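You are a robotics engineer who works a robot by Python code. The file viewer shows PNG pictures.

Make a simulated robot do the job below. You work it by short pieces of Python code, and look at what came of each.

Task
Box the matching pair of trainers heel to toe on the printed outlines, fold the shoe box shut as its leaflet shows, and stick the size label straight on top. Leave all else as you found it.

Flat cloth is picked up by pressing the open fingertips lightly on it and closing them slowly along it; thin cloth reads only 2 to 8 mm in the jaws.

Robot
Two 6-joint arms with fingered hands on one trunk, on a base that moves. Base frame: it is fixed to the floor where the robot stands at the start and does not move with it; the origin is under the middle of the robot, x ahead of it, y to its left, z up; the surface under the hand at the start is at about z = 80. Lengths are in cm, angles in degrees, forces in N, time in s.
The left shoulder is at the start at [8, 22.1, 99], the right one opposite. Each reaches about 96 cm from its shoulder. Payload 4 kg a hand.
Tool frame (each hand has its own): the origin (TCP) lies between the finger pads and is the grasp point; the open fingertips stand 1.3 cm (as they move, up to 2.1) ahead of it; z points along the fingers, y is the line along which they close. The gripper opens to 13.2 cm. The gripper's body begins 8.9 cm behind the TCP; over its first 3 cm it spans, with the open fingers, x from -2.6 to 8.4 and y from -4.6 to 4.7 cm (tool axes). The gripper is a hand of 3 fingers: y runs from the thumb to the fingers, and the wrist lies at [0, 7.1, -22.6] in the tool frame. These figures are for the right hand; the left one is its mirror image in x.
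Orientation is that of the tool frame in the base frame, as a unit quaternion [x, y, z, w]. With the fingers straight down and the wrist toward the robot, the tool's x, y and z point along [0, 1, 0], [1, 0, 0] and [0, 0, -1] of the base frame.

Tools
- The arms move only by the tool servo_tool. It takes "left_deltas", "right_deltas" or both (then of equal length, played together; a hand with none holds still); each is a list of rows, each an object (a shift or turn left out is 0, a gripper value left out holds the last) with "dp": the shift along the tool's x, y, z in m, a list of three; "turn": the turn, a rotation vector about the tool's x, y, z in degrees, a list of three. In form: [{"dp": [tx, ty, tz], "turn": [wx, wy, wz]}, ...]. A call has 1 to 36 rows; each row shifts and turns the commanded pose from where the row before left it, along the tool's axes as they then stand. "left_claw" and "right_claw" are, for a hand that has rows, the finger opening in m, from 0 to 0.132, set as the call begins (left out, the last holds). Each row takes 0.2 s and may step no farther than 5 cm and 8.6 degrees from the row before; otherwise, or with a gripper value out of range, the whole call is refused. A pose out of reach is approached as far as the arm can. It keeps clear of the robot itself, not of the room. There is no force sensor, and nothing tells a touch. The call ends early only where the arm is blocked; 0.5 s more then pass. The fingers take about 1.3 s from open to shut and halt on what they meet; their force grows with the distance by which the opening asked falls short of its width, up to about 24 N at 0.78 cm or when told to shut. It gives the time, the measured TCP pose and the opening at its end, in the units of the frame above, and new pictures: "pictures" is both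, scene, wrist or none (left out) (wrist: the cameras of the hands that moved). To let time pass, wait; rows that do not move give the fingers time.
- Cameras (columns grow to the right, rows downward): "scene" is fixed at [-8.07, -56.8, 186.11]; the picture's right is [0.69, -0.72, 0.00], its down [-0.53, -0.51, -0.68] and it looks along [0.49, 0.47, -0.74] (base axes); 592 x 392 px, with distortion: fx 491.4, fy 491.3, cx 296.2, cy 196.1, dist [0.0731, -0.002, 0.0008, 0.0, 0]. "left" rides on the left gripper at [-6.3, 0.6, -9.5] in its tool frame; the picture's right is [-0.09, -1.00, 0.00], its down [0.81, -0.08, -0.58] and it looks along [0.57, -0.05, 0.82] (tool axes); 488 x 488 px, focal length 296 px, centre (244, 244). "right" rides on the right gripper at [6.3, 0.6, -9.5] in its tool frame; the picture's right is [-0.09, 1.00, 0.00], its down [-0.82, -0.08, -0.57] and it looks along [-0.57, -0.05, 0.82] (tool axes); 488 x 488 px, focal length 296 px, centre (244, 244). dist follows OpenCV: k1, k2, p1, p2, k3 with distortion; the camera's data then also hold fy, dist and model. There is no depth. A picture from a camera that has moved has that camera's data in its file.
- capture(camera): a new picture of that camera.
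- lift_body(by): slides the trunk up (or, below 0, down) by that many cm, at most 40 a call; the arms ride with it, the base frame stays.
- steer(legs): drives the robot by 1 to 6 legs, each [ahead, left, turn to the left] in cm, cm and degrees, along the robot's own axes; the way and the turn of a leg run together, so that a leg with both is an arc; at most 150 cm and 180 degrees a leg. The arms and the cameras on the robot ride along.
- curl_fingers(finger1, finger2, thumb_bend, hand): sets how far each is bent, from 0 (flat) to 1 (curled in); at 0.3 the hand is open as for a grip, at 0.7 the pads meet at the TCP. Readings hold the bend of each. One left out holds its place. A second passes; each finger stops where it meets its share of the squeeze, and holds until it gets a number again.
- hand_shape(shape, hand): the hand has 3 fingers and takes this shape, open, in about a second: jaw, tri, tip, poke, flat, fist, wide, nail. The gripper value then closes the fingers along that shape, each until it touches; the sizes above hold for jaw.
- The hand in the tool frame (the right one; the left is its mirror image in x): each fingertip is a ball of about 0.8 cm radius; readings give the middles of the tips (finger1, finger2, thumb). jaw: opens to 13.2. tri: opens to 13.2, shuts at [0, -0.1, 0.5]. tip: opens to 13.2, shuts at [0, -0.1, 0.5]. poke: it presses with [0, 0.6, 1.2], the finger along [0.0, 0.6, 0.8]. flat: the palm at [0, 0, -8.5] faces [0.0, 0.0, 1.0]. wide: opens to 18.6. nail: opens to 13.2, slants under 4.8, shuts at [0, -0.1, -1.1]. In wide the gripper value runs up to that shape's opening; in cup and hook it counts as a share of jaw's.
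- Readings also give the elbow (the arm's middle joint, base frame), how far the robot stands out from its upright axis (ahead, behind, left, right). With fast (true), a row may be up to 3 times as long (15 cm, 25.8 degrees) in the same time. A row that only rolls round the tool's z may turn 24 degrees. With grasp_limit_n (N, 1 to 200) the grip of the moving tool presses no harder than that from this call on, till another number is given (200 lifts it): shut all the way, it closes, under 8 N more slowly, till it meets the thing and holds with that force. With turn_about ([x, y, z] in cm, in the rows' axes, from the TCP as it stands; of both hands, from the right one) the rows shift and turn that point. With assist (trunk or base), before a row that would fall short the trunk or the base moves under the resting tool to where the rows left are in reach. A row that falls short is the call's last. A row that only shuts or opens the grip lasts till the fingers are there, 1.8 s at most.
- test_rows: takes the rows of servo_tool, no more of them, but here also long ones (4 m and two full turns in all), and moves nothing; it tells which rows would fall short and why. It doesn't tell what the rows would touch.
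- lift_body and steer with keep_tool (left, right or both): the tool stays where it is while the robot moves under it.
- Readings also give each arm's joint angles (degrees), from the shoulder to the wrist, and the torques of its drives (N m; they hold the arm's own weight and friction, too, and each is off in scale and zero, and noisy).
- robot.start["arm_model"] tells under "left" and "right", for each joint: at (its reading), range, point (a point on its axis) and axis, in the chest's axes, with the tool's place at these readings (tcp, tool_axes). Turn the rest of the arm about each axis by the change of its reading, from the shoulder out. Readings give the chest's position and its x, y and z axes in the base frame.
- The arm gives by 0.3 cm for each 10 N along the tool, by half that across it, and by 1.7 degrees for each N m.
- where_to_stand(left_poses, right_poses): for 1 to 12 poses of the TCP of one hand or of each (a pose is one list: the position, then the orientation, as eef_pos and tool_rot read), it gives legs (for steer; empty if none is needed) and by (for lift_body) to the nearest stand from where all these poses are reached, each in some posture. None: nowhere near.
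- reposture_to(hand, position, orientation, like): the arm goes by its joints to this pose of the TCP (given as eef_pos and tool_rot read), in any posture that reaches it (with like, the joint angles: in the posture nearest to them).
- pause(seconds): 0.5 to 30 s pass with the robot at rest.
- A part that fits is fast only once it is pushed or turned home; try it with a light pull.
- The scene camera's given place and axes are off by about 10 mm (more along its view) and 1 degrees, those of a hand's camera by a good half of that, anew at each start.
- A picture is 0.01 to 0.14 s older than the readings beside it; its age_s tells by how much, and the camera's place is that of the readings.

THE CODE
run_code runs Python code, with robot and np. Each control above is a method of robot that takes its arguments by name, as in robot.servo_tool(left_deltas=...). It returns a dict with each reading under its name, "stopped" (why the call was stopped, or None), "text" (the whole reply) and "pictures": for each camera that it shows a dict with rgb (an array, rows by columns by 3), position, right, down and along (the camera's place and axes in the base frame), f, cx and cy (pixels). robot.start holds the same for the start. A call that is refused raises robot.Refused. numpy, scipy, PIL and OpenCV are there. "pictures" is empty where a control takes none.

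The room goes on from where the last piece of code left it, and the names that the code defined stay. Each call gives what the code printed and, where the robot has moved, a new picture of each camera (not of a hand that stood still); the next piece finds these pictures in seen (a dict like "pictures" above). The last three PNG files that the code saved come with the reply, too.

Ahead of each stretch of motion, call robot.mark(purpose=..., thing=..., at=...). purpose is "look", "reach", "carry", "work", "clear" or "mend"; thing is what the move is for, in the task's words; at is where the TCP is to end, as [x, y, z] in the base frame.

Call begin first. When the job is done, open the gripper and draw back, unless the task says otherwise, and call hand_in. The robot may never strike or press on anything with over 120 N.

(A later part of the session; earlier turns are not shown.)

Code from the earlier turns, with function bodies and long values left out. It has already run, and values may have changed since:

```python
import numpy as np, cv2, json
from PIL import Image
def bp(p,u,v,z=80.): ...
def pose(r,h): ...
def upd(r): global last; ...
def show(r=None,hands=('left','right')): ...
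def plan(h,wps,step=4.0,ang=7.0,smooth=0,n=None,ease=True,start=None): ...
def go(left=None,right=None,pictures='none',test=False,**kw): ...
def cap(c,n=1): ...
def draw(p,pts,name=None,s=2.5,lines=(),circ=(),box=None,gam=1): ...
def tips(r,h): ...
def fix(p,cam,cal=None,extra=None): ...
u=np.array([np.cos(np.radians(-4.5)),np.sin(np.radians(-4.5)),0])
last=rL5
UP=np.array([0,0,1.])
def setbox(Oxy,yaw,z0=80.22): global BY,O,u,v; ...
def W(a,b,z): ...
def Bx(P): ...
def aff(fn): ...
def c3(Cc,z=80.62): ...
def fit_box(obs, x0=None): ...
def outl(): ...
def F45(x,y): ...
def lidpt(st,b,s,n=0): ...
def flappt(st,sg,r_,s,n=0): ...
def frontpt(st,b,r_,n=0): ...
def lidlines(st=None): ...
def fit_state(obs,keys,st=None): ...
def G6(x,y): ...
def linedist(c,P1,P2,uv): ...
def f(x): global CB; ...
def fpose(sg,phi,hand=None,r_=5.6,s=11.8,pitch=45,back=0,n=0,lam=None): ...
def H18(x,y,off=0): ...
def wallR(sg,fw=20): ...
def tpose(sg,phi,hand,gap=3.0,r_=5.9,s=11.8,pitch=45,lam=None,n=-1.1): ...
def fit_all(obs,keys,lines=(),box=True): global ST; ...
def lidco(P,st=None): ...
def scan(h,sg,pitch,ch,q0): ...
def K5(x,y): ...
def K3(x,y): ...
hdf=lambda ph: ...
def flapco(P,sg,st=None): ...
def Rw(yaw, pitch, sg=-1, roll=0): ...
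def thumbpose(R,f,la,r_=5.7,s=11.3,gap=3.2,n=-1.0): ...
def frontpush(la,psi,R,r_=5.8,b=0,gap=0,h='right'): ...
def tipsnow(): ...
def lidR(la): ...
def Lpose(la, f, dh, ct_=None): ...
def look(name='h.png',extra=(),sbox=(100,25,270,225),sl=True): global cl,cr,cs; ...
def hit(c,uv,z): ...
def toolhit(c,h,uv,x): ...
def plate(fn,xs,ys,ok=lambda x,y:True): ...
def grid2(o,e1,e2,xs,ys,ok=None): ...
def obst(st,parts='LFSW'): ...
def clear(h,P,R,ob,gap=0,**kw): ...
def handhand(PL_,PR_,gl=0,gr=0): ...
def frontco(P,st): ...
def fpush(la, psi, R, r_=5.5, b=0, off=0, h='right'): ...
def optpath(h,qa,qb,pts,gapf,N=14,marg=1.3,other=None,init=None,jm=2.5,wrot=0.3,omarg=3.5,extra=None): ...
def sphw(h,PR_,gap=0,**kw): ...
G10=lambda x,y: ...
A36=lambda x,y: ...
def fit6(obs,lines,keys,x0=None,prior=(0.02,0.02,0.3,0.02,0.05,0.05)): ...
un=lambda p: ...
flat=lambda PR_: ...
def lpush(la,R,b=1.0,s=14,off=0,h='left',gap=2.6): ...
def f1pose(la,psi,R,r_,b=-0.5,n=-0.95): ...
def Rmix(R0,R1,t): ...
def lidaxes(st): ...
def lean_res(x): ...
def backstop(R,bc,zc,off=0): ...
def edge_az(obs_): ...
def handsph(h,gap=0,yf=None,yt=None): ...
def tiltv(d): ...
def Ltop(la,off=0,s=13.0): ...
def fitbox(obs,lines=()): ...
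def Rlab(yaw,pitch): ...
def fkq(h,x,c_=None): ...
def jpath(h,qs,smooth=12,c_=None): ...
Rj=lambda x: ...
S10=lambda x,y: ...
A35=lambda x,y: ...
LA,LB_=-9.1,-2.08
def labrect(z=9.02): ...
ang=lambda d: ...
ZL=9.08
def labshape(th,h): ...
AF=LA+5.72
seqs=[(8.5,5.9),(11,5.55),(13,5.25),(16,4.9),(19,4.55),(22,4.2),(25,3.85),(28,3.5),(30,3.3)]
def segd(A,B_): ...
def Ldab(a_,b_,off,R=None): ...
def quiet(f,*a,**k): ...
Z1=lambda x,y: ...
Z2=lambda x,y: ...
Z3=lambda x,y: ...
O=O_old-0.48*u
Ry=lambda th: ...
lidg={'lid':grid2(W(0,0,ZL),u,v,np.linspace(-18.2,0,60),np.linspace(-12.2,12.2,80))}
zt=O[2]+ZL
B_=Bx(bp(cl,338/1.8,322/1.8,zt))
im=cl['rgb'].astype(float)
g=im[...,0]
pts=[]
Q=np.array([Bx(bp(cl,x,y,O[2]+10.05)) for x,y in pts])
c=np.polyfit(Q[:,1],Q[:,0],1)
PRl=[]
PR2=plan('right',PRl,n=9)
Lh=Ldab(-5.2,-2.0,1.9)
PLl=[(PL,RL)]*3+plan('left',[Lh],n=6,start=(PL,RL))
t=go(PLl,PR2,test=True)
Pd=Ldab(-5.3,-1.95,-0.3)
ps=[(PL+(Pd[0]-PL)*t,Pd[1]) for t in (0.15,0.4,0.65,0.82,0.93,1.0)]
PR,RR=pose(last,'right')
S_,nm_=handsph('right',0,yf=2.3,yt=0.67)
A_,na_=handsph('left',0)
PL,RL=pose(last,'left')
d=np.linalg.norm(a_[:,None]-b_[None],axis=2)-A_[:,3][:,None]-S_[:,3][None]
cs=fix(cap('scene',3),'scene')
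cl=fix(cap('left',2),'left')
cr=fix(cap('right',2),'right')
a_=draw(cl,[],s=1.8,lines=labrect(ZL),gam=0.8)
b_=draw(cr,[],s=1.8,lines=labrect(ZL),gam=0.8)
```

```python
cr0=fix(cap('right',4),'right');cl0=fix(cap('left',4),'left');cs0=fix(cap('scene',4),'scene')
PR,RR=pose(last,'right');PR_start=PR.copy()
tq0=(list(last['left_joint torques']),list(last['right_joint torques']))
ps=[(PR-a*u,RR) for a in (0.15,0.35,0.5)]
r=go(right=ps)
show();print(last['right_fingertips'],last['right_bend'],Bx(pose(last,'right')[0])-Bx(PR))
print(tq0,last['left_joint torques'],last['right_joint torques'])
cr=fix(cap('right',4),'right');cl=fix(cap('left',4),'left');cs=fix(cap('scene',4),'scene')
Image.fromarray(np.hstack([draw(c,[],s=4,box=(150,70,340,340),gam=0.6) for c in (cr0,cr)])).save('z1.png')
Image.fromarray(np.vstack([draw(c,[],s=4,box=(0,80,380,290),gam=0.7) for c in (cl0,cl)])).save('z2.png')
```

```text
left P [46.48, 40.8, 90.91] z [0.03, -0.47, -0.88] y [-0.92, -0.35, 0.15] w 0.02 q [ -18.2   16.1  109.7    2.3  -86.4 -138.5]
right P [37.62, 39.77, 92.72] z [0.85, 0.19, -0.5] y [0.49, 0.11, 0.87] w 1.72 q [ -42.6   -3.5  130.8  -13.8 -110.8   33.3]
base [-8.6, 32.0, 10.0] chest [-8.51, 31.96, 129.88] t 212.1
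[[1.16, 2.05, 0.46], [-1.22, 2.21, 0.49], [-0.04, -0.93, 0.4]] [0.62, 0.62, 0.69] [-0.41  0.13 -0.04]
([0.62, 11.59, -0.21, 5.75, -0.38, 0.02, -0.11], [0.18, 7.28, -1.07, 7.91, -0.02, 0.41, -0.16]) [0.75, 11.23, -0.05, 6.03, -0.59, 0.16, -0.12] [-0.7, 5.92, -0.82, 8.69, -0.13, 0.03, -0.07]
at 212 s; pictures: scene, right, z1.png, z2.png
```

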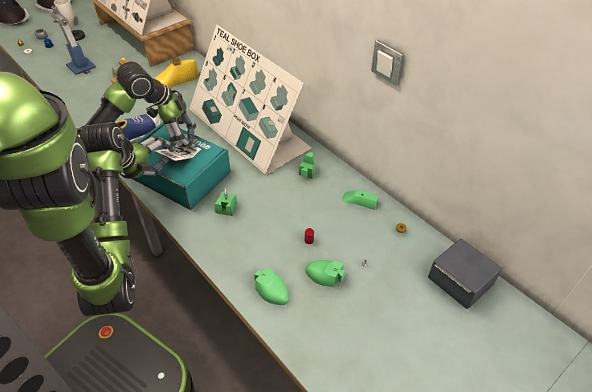

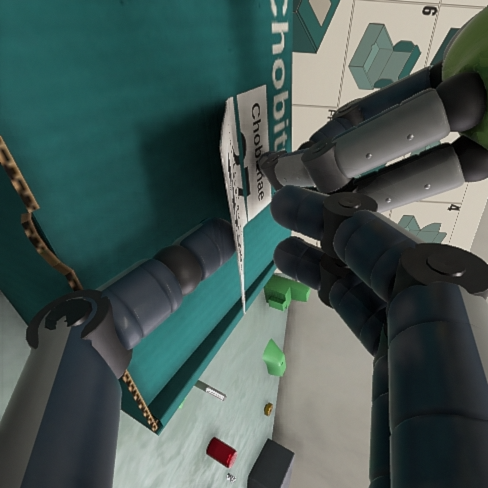

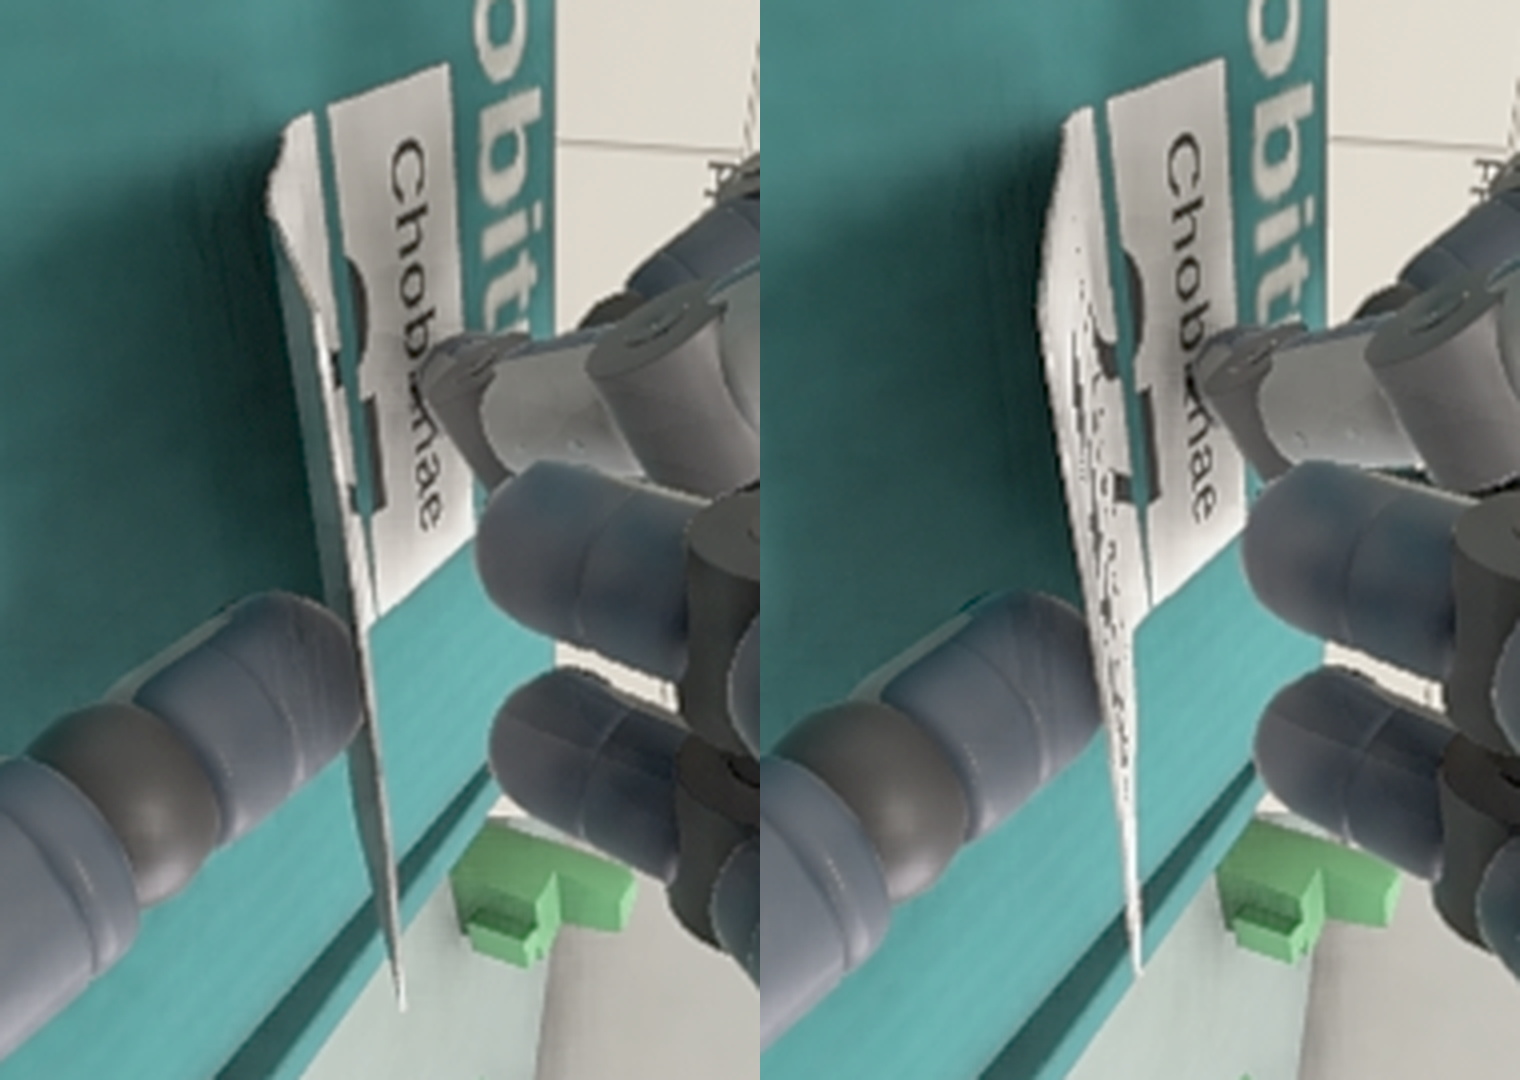

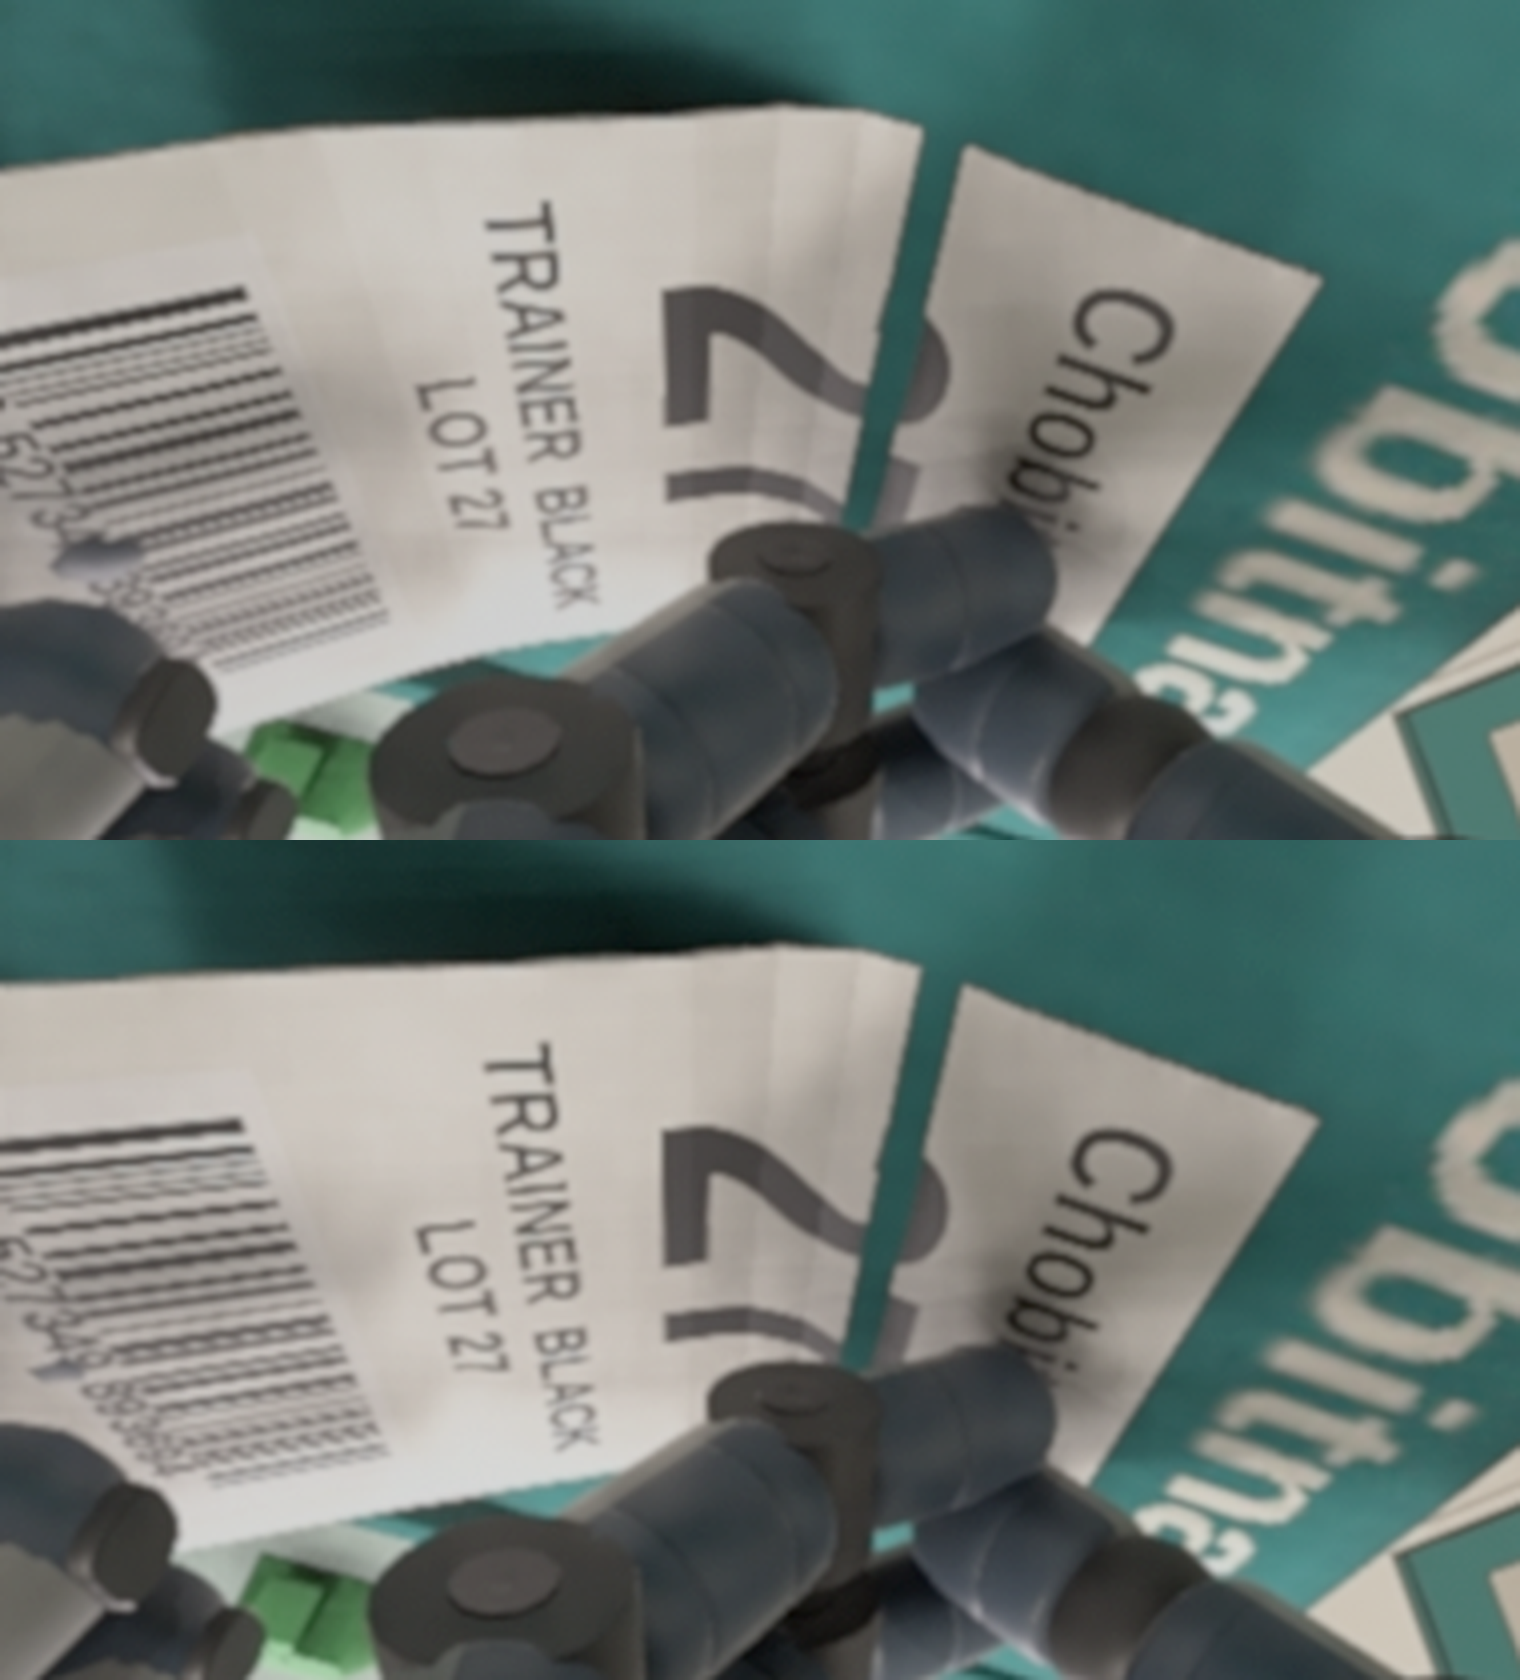

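```python
r=robot.capture(camera='right');print([k for k in r.keys()]);print(r['text'][:1500])
```

```text
['stopped', 'text', 'taken', 'pictures']
taken
at 212 s; pictures: none, as the robot has not moved
```

```python
PL,RL=pose(last,'left')
ps=[(PL-UP*z,RL) for z in (0.15,0.3)]
robot.mark(purpose='work',thing='size label',at=[round(float(x),1) for x in ps[-1][0]])
r=go(left=ps);show()
print(last['left_joint torques'],last['right_joint torques'])
print('left tips box',[np.round(Bx(p),2) for p in tips(last,'left')],last['left_fingertips'],last['right_fingertips'])
cr0,cl0,cs0=cr,cl,cs
cr=fix(cap('right',4),'right');cl=fix(cap('left',4),'left');cs=fix(cap('scene',4),'scene')
Image.fromarray(np.hstack([draw(c,[],s=4,box=(150,70,340,340),gam=0.6) for c in (cr0,cr)])).save('z1.png')
Image.fromarray(np.vstack([draw(c,[],s=4,box=(0,80,380,290),gam=0.7) for c in (cl0,cl)])).save('z2.png')
```

```text
left P [46.47, 40.79, 90.89] z [0.04, -0.47, -0.88] y [-0.92, -0.35, 0.15] w 0.02 q [ -18.2   16.1  109.6    2.4  -86.1 -138.6]
right P [37.65, 39.68, 92.67] z [0.85, 0.19, -0.49] y [0.48, 0.11, 0.87] w 1.73 q [ -42.7   -3.6  130.9  -13.9 -110.9   33.3]
base [-8.61, 31.99, 10.0] chest [-8.68, 32.04, 130.07] t 212.8
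[0.78, 8.8, -0.14, 3.6, -1.11, -0.01, -0.27] [0.13, 6.49, -1.12, 7.99, 0.0, 0.19, -0.14]
left tips box [array([-5.41, -1.99,  9.82]), array([-4.76, -4.  , 10.91]), array([-4.93, -2.83, 10.55])] [[-1.21, 0.28, 0.4], [1.16, 0.09, 0.33], [-0.06, 0.04, 0.11]] [[1.16, 2.05, 0.46], [-1.22, 2.21, 0.49], [0.08, -0.87, 0.24]]
at 213 s; pictures: scene, z1.png, z2.png
```

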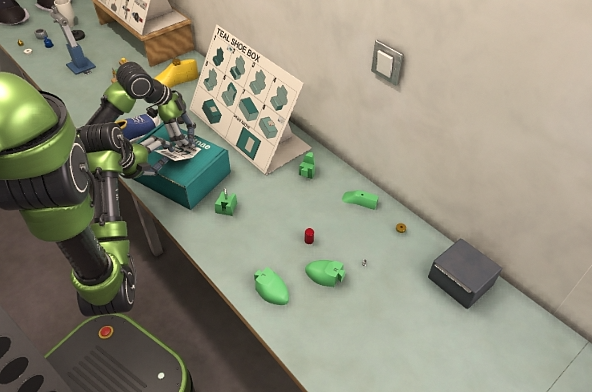

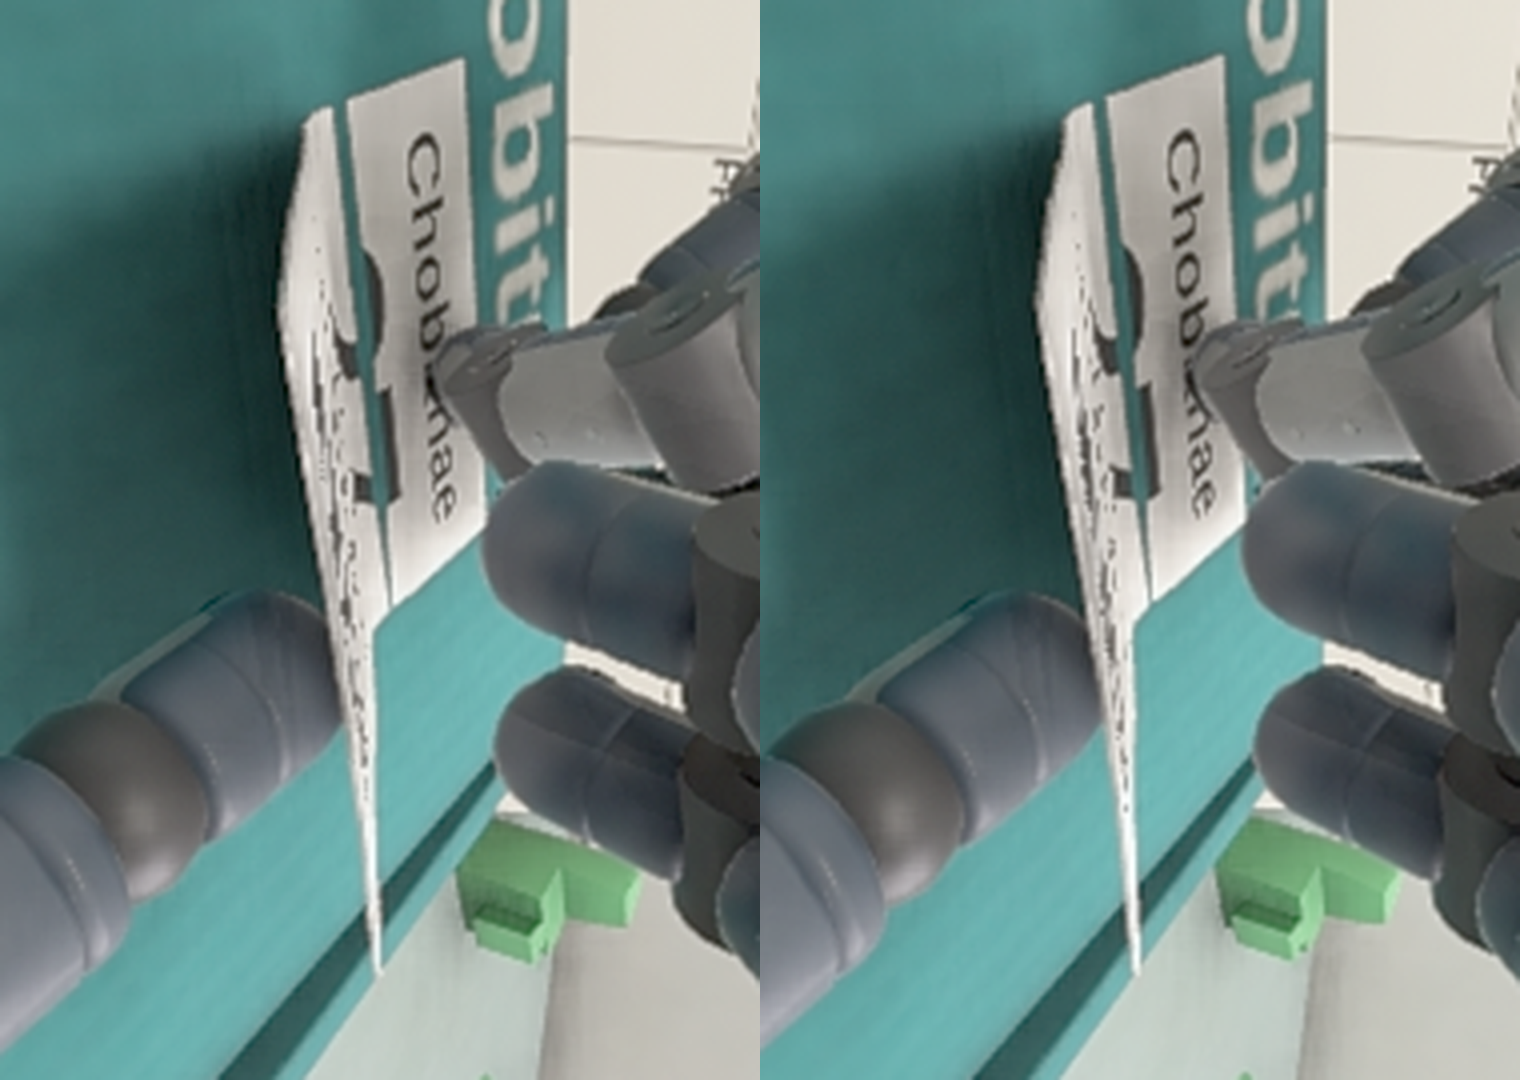

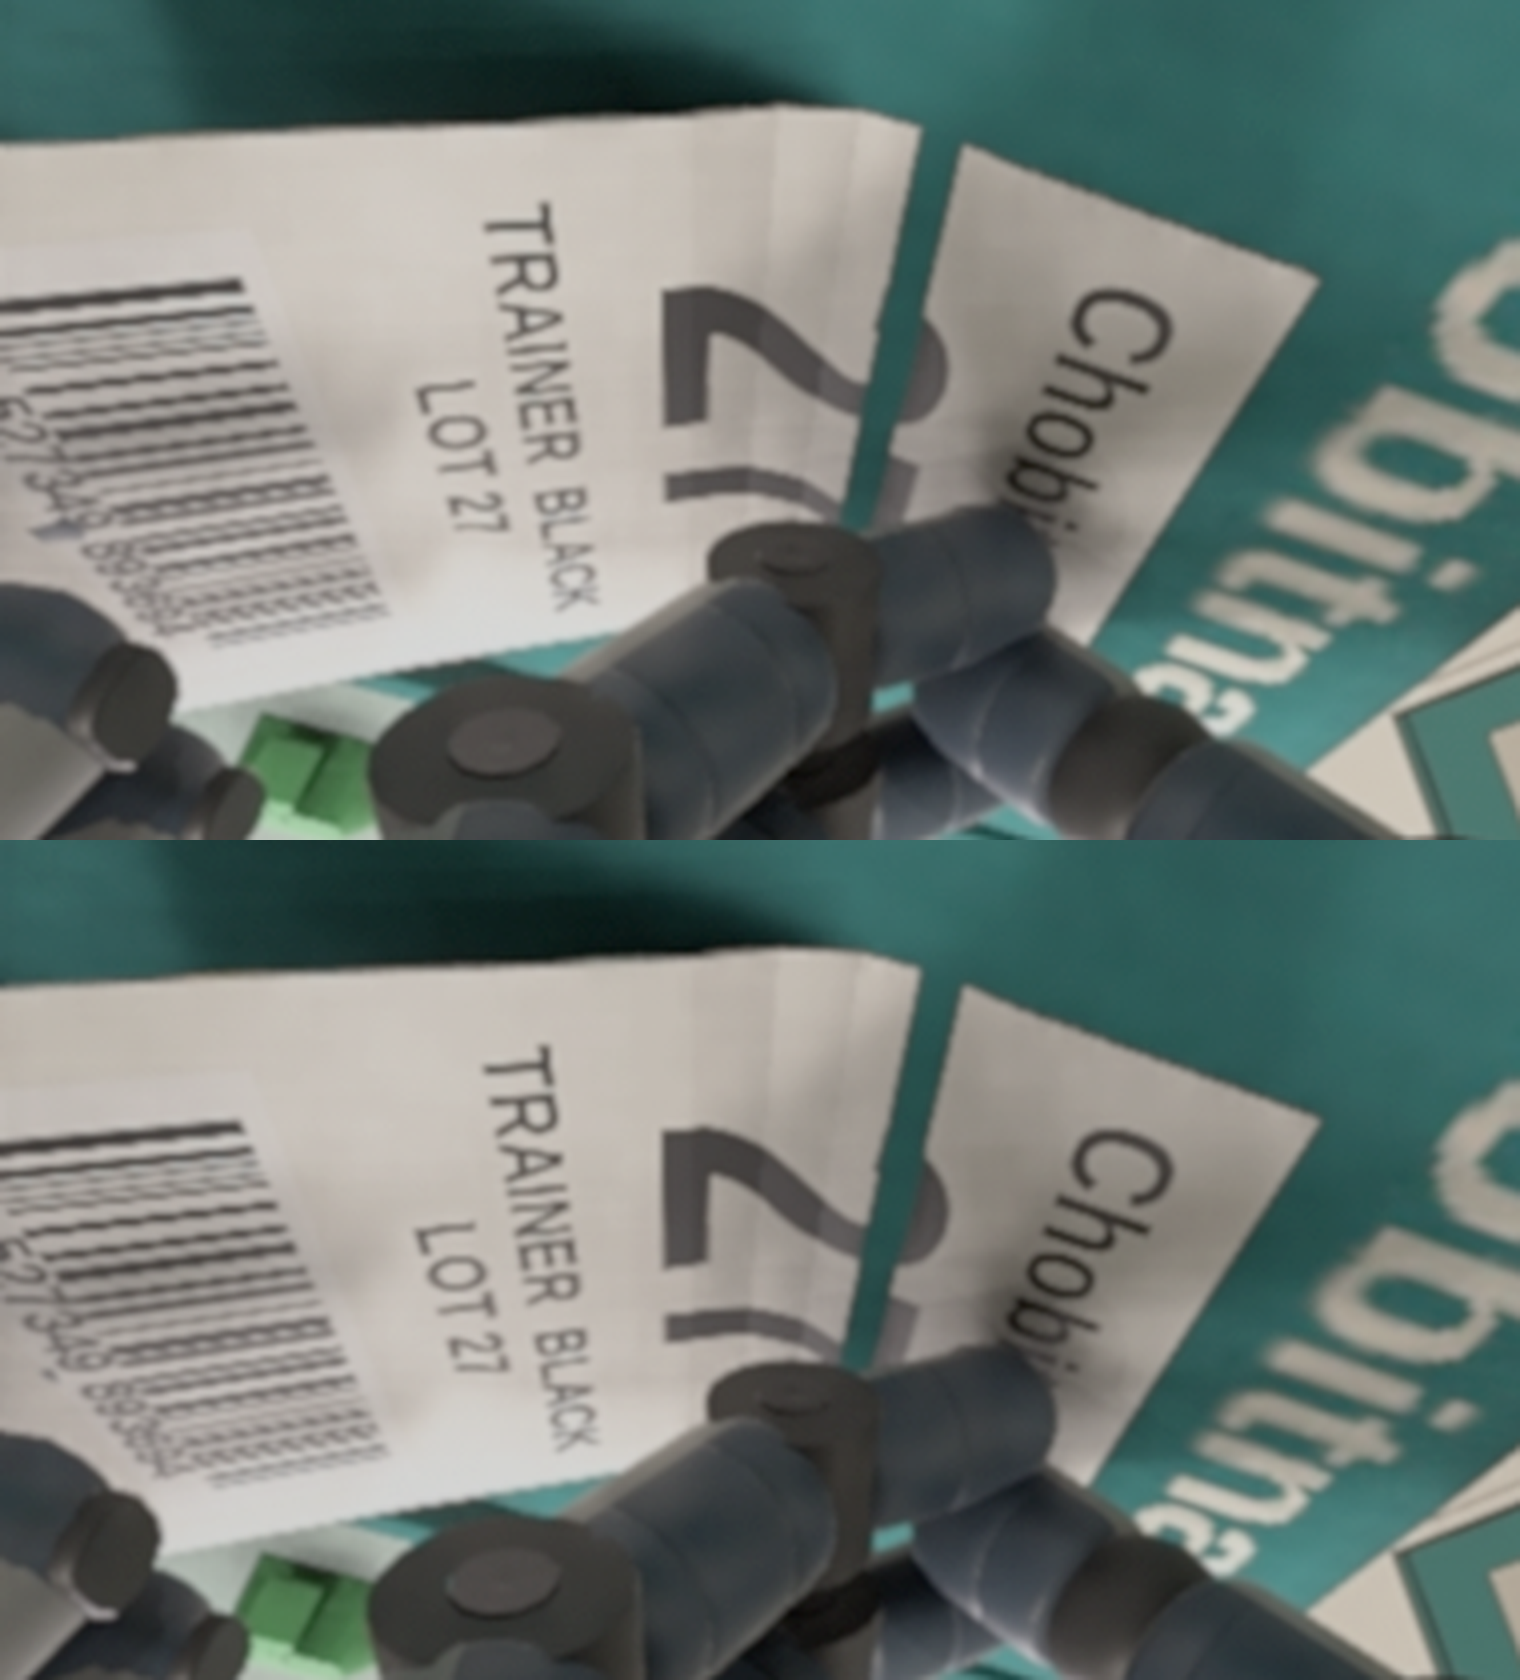

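```python
PR,RR=pose(last,'right')
ps=[(PR-a*u,RR) for a in (0.15,0.35,0.55,0.7)]
robot.mark(purpose='clear',thing='size label',at=[round(float(x),1) for x in PR-3.5*u])
r=go(right=ps);show()
print(last['left_joint torques'],last['right_joint torques'],Bx(pose(last,'right')[0]))
print('left tips box',[np.round(Bx(p),2) for p in tips(last,'left')],last['right_fingertips'])
cr0,cl0,cs0=cr,cl,cs
cr=fix(cap('right',4),'right');cl=fix(cap('left',4),'left');cs=fix(cap('scene',4),'scene')
Image.fromarray(np.hstack([draw(c,[],s=4,box=(150,70,340,340),gam=0.6) for c in (cr0,cr)])).save('z1.png')
Image.fromarray(np.vstack([draw(c,[],s=4,box=(0,80,380,290),gam=0.7) for c in (cl0,cl)])).save('z2.png')
draw(cs,[],'s2.png',s=8,box=(105,105,235,225),gam=0.8,lines=labrect(ZL))
```

```text
left P [46.46, 40.78, 90.87] z [0.04, -0.47, -0.88] y [-0.92, -0.35, 0.15] w 0.02 q [ -18.2   16.   109.6    2.3  -86.2 -138.5]
right P [36.98, 39.48, 92.6] z [0.85, 0.19, -0.5] y [0.48, 0.11, 0.87] w 1.79 q [ -43.5   -4.4  131.5  -14.1 -110.8   34.1]
base [-8.6, 31.99, 10.0] chest [-8.66, 32.05, 130.06] t 214.1
[1.1, 8.6, -0.49, 3.07, -1.1, -0.04, -0.35] [-1.21, 5.58, -1.1, 8.52, 0.08, -0.13, -0.13] [-14.42  -2.01  12.38]
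left tips box [array([-5.42, -2.  ,  9.8 ]), array([-4.77, -4.01, 10.89]), array([-4.94, -2.84, 10.53])] [[1.16, 2.05, 0.46], [-1.22, 2.21, 0.49], [-0.04, -0.96, 0.48]]
at 214 s; pictures: scene, right, z1.png, z2.png, s2.png
```

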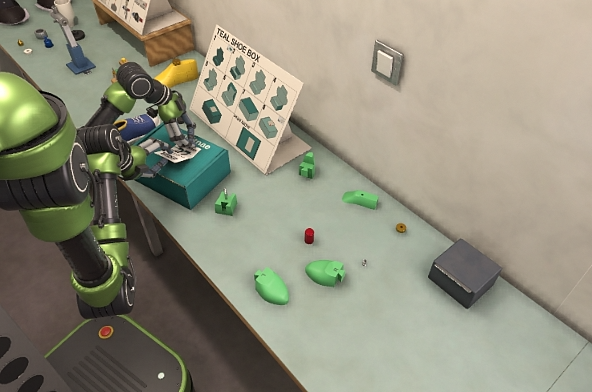

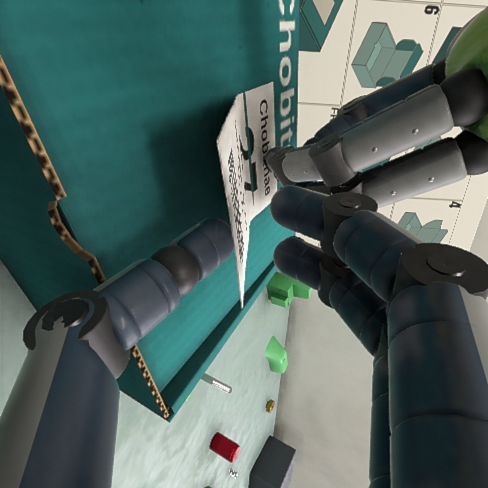

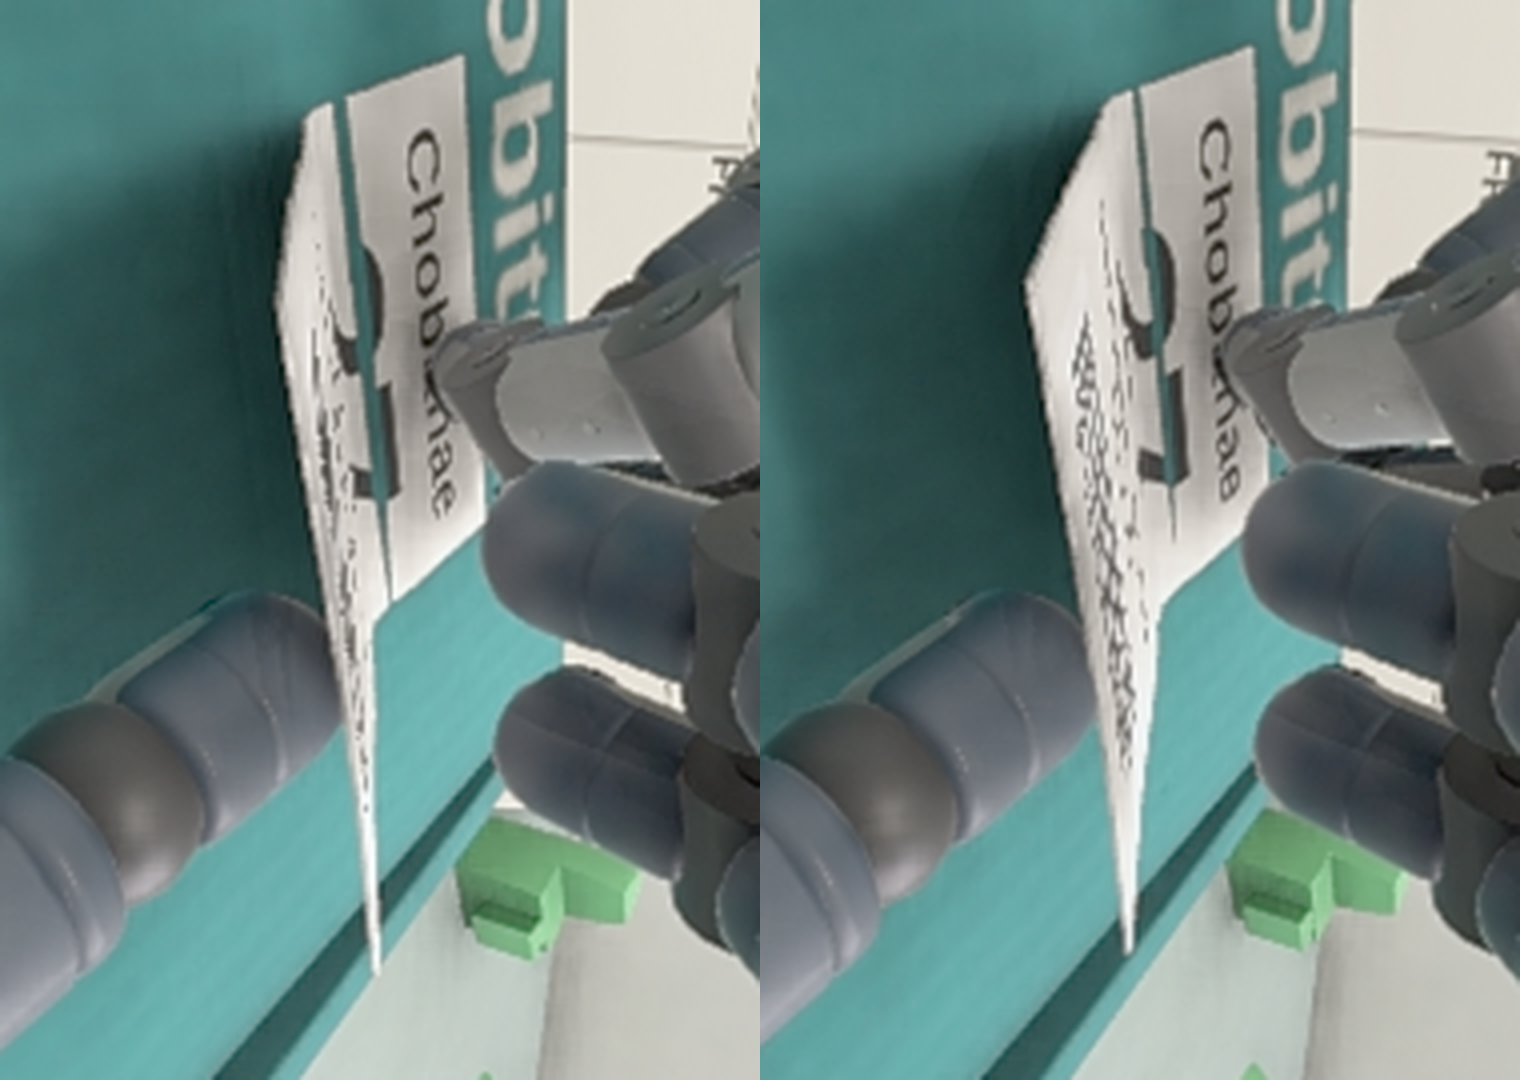

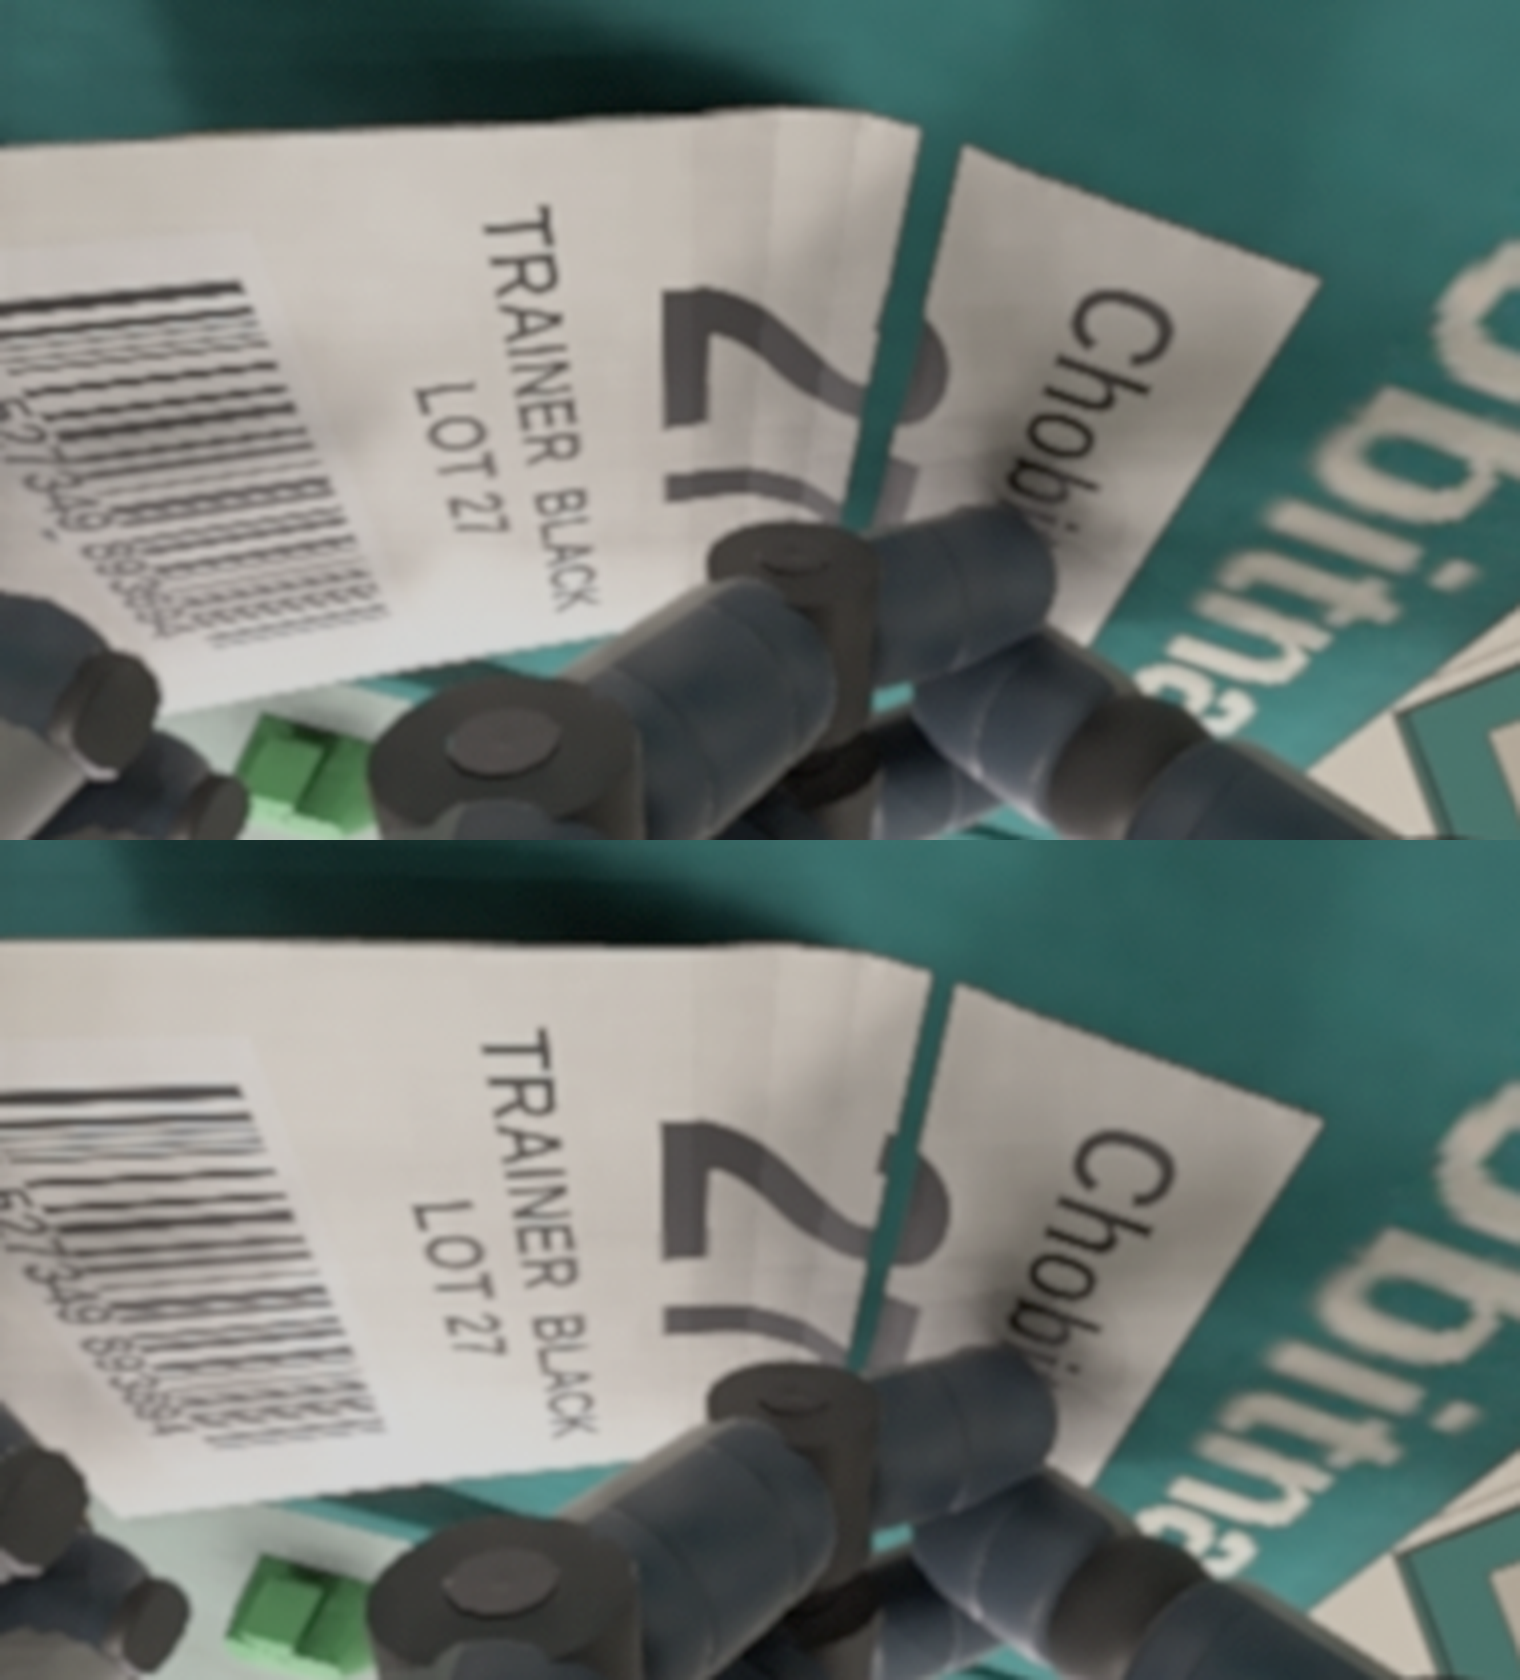

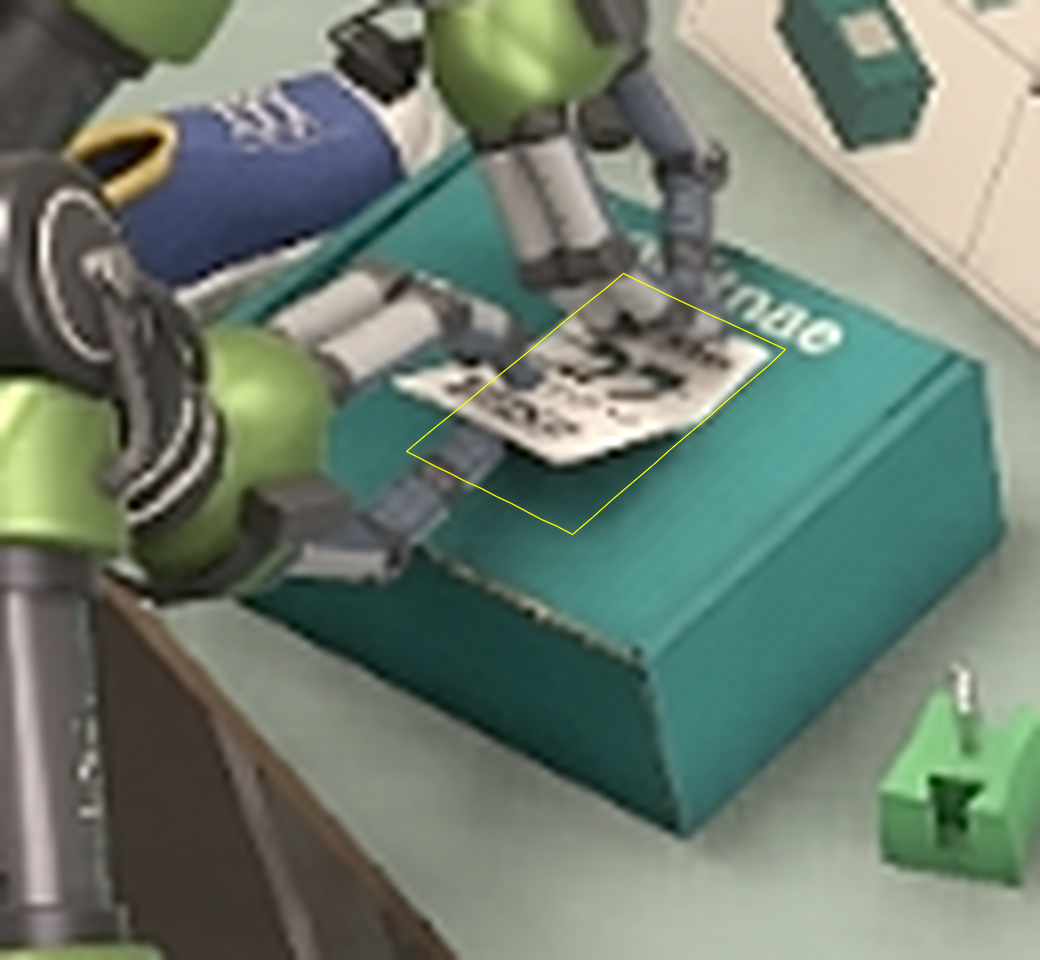

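```python
PR,RR=pose(last,'right')
ps=[(PR-a*u,RR) for a in (0.2,0.5,0.9,1.4,2.0,2.6)]
t=go(right=ps,test=True);assert t.startswith('every row')
r=go(right=ps);show()
print(last['left_joint torques'],last['right_joint torques'],Bx(pose(last,'right')[0]))
cr=fix(cap('right',3),'right');cl=fix(cap('left',3),'left');cs=fix(cap('scene',4),'scene')
a_=draw(cl,[],s=1.8,lines=labrect(ZL),gam=0.8);b_=draw(cr,[],s=1.8,lines=labrect(ZL),gam=0.8)
Image.fromarray(np.hstack([a_,b_])).save('h.png')
draw(cs,[],'s2.png',s=8,box=(105,105,235,225),gam=0.8,lines=labrect(ZL))
```

```text
left P [46.43, 40.78, 90.86] z [0.04, -0.47, -0.88] y [-0.92, -0.35, 0.15] w 0.02 q [ -18.2   16.1  109.5    2.4  -86.1 -138.6]
right P [34.34, 39.12, 92.8] z [0.85, 0.19, -0.49] y [0.48, 0.11, 0.87] w 1.72 q [ -47.    -7.1  134.6  -15.2 -111.9   36.9]
base [-8.61, 31.99, 10.0] chest [-8.6, 32.04, 130.06] t 215.8
[1.1, 9.54, -0.19, 3.27, -1.0, -0.12, -0.32] [-0.11, 5.21, -0.83, 8.0, -0.16, 0.34, -0.12] [-17.07  -1.78  12.58]
at 216 s; pictures: scene, right, h.png, s2.png
```

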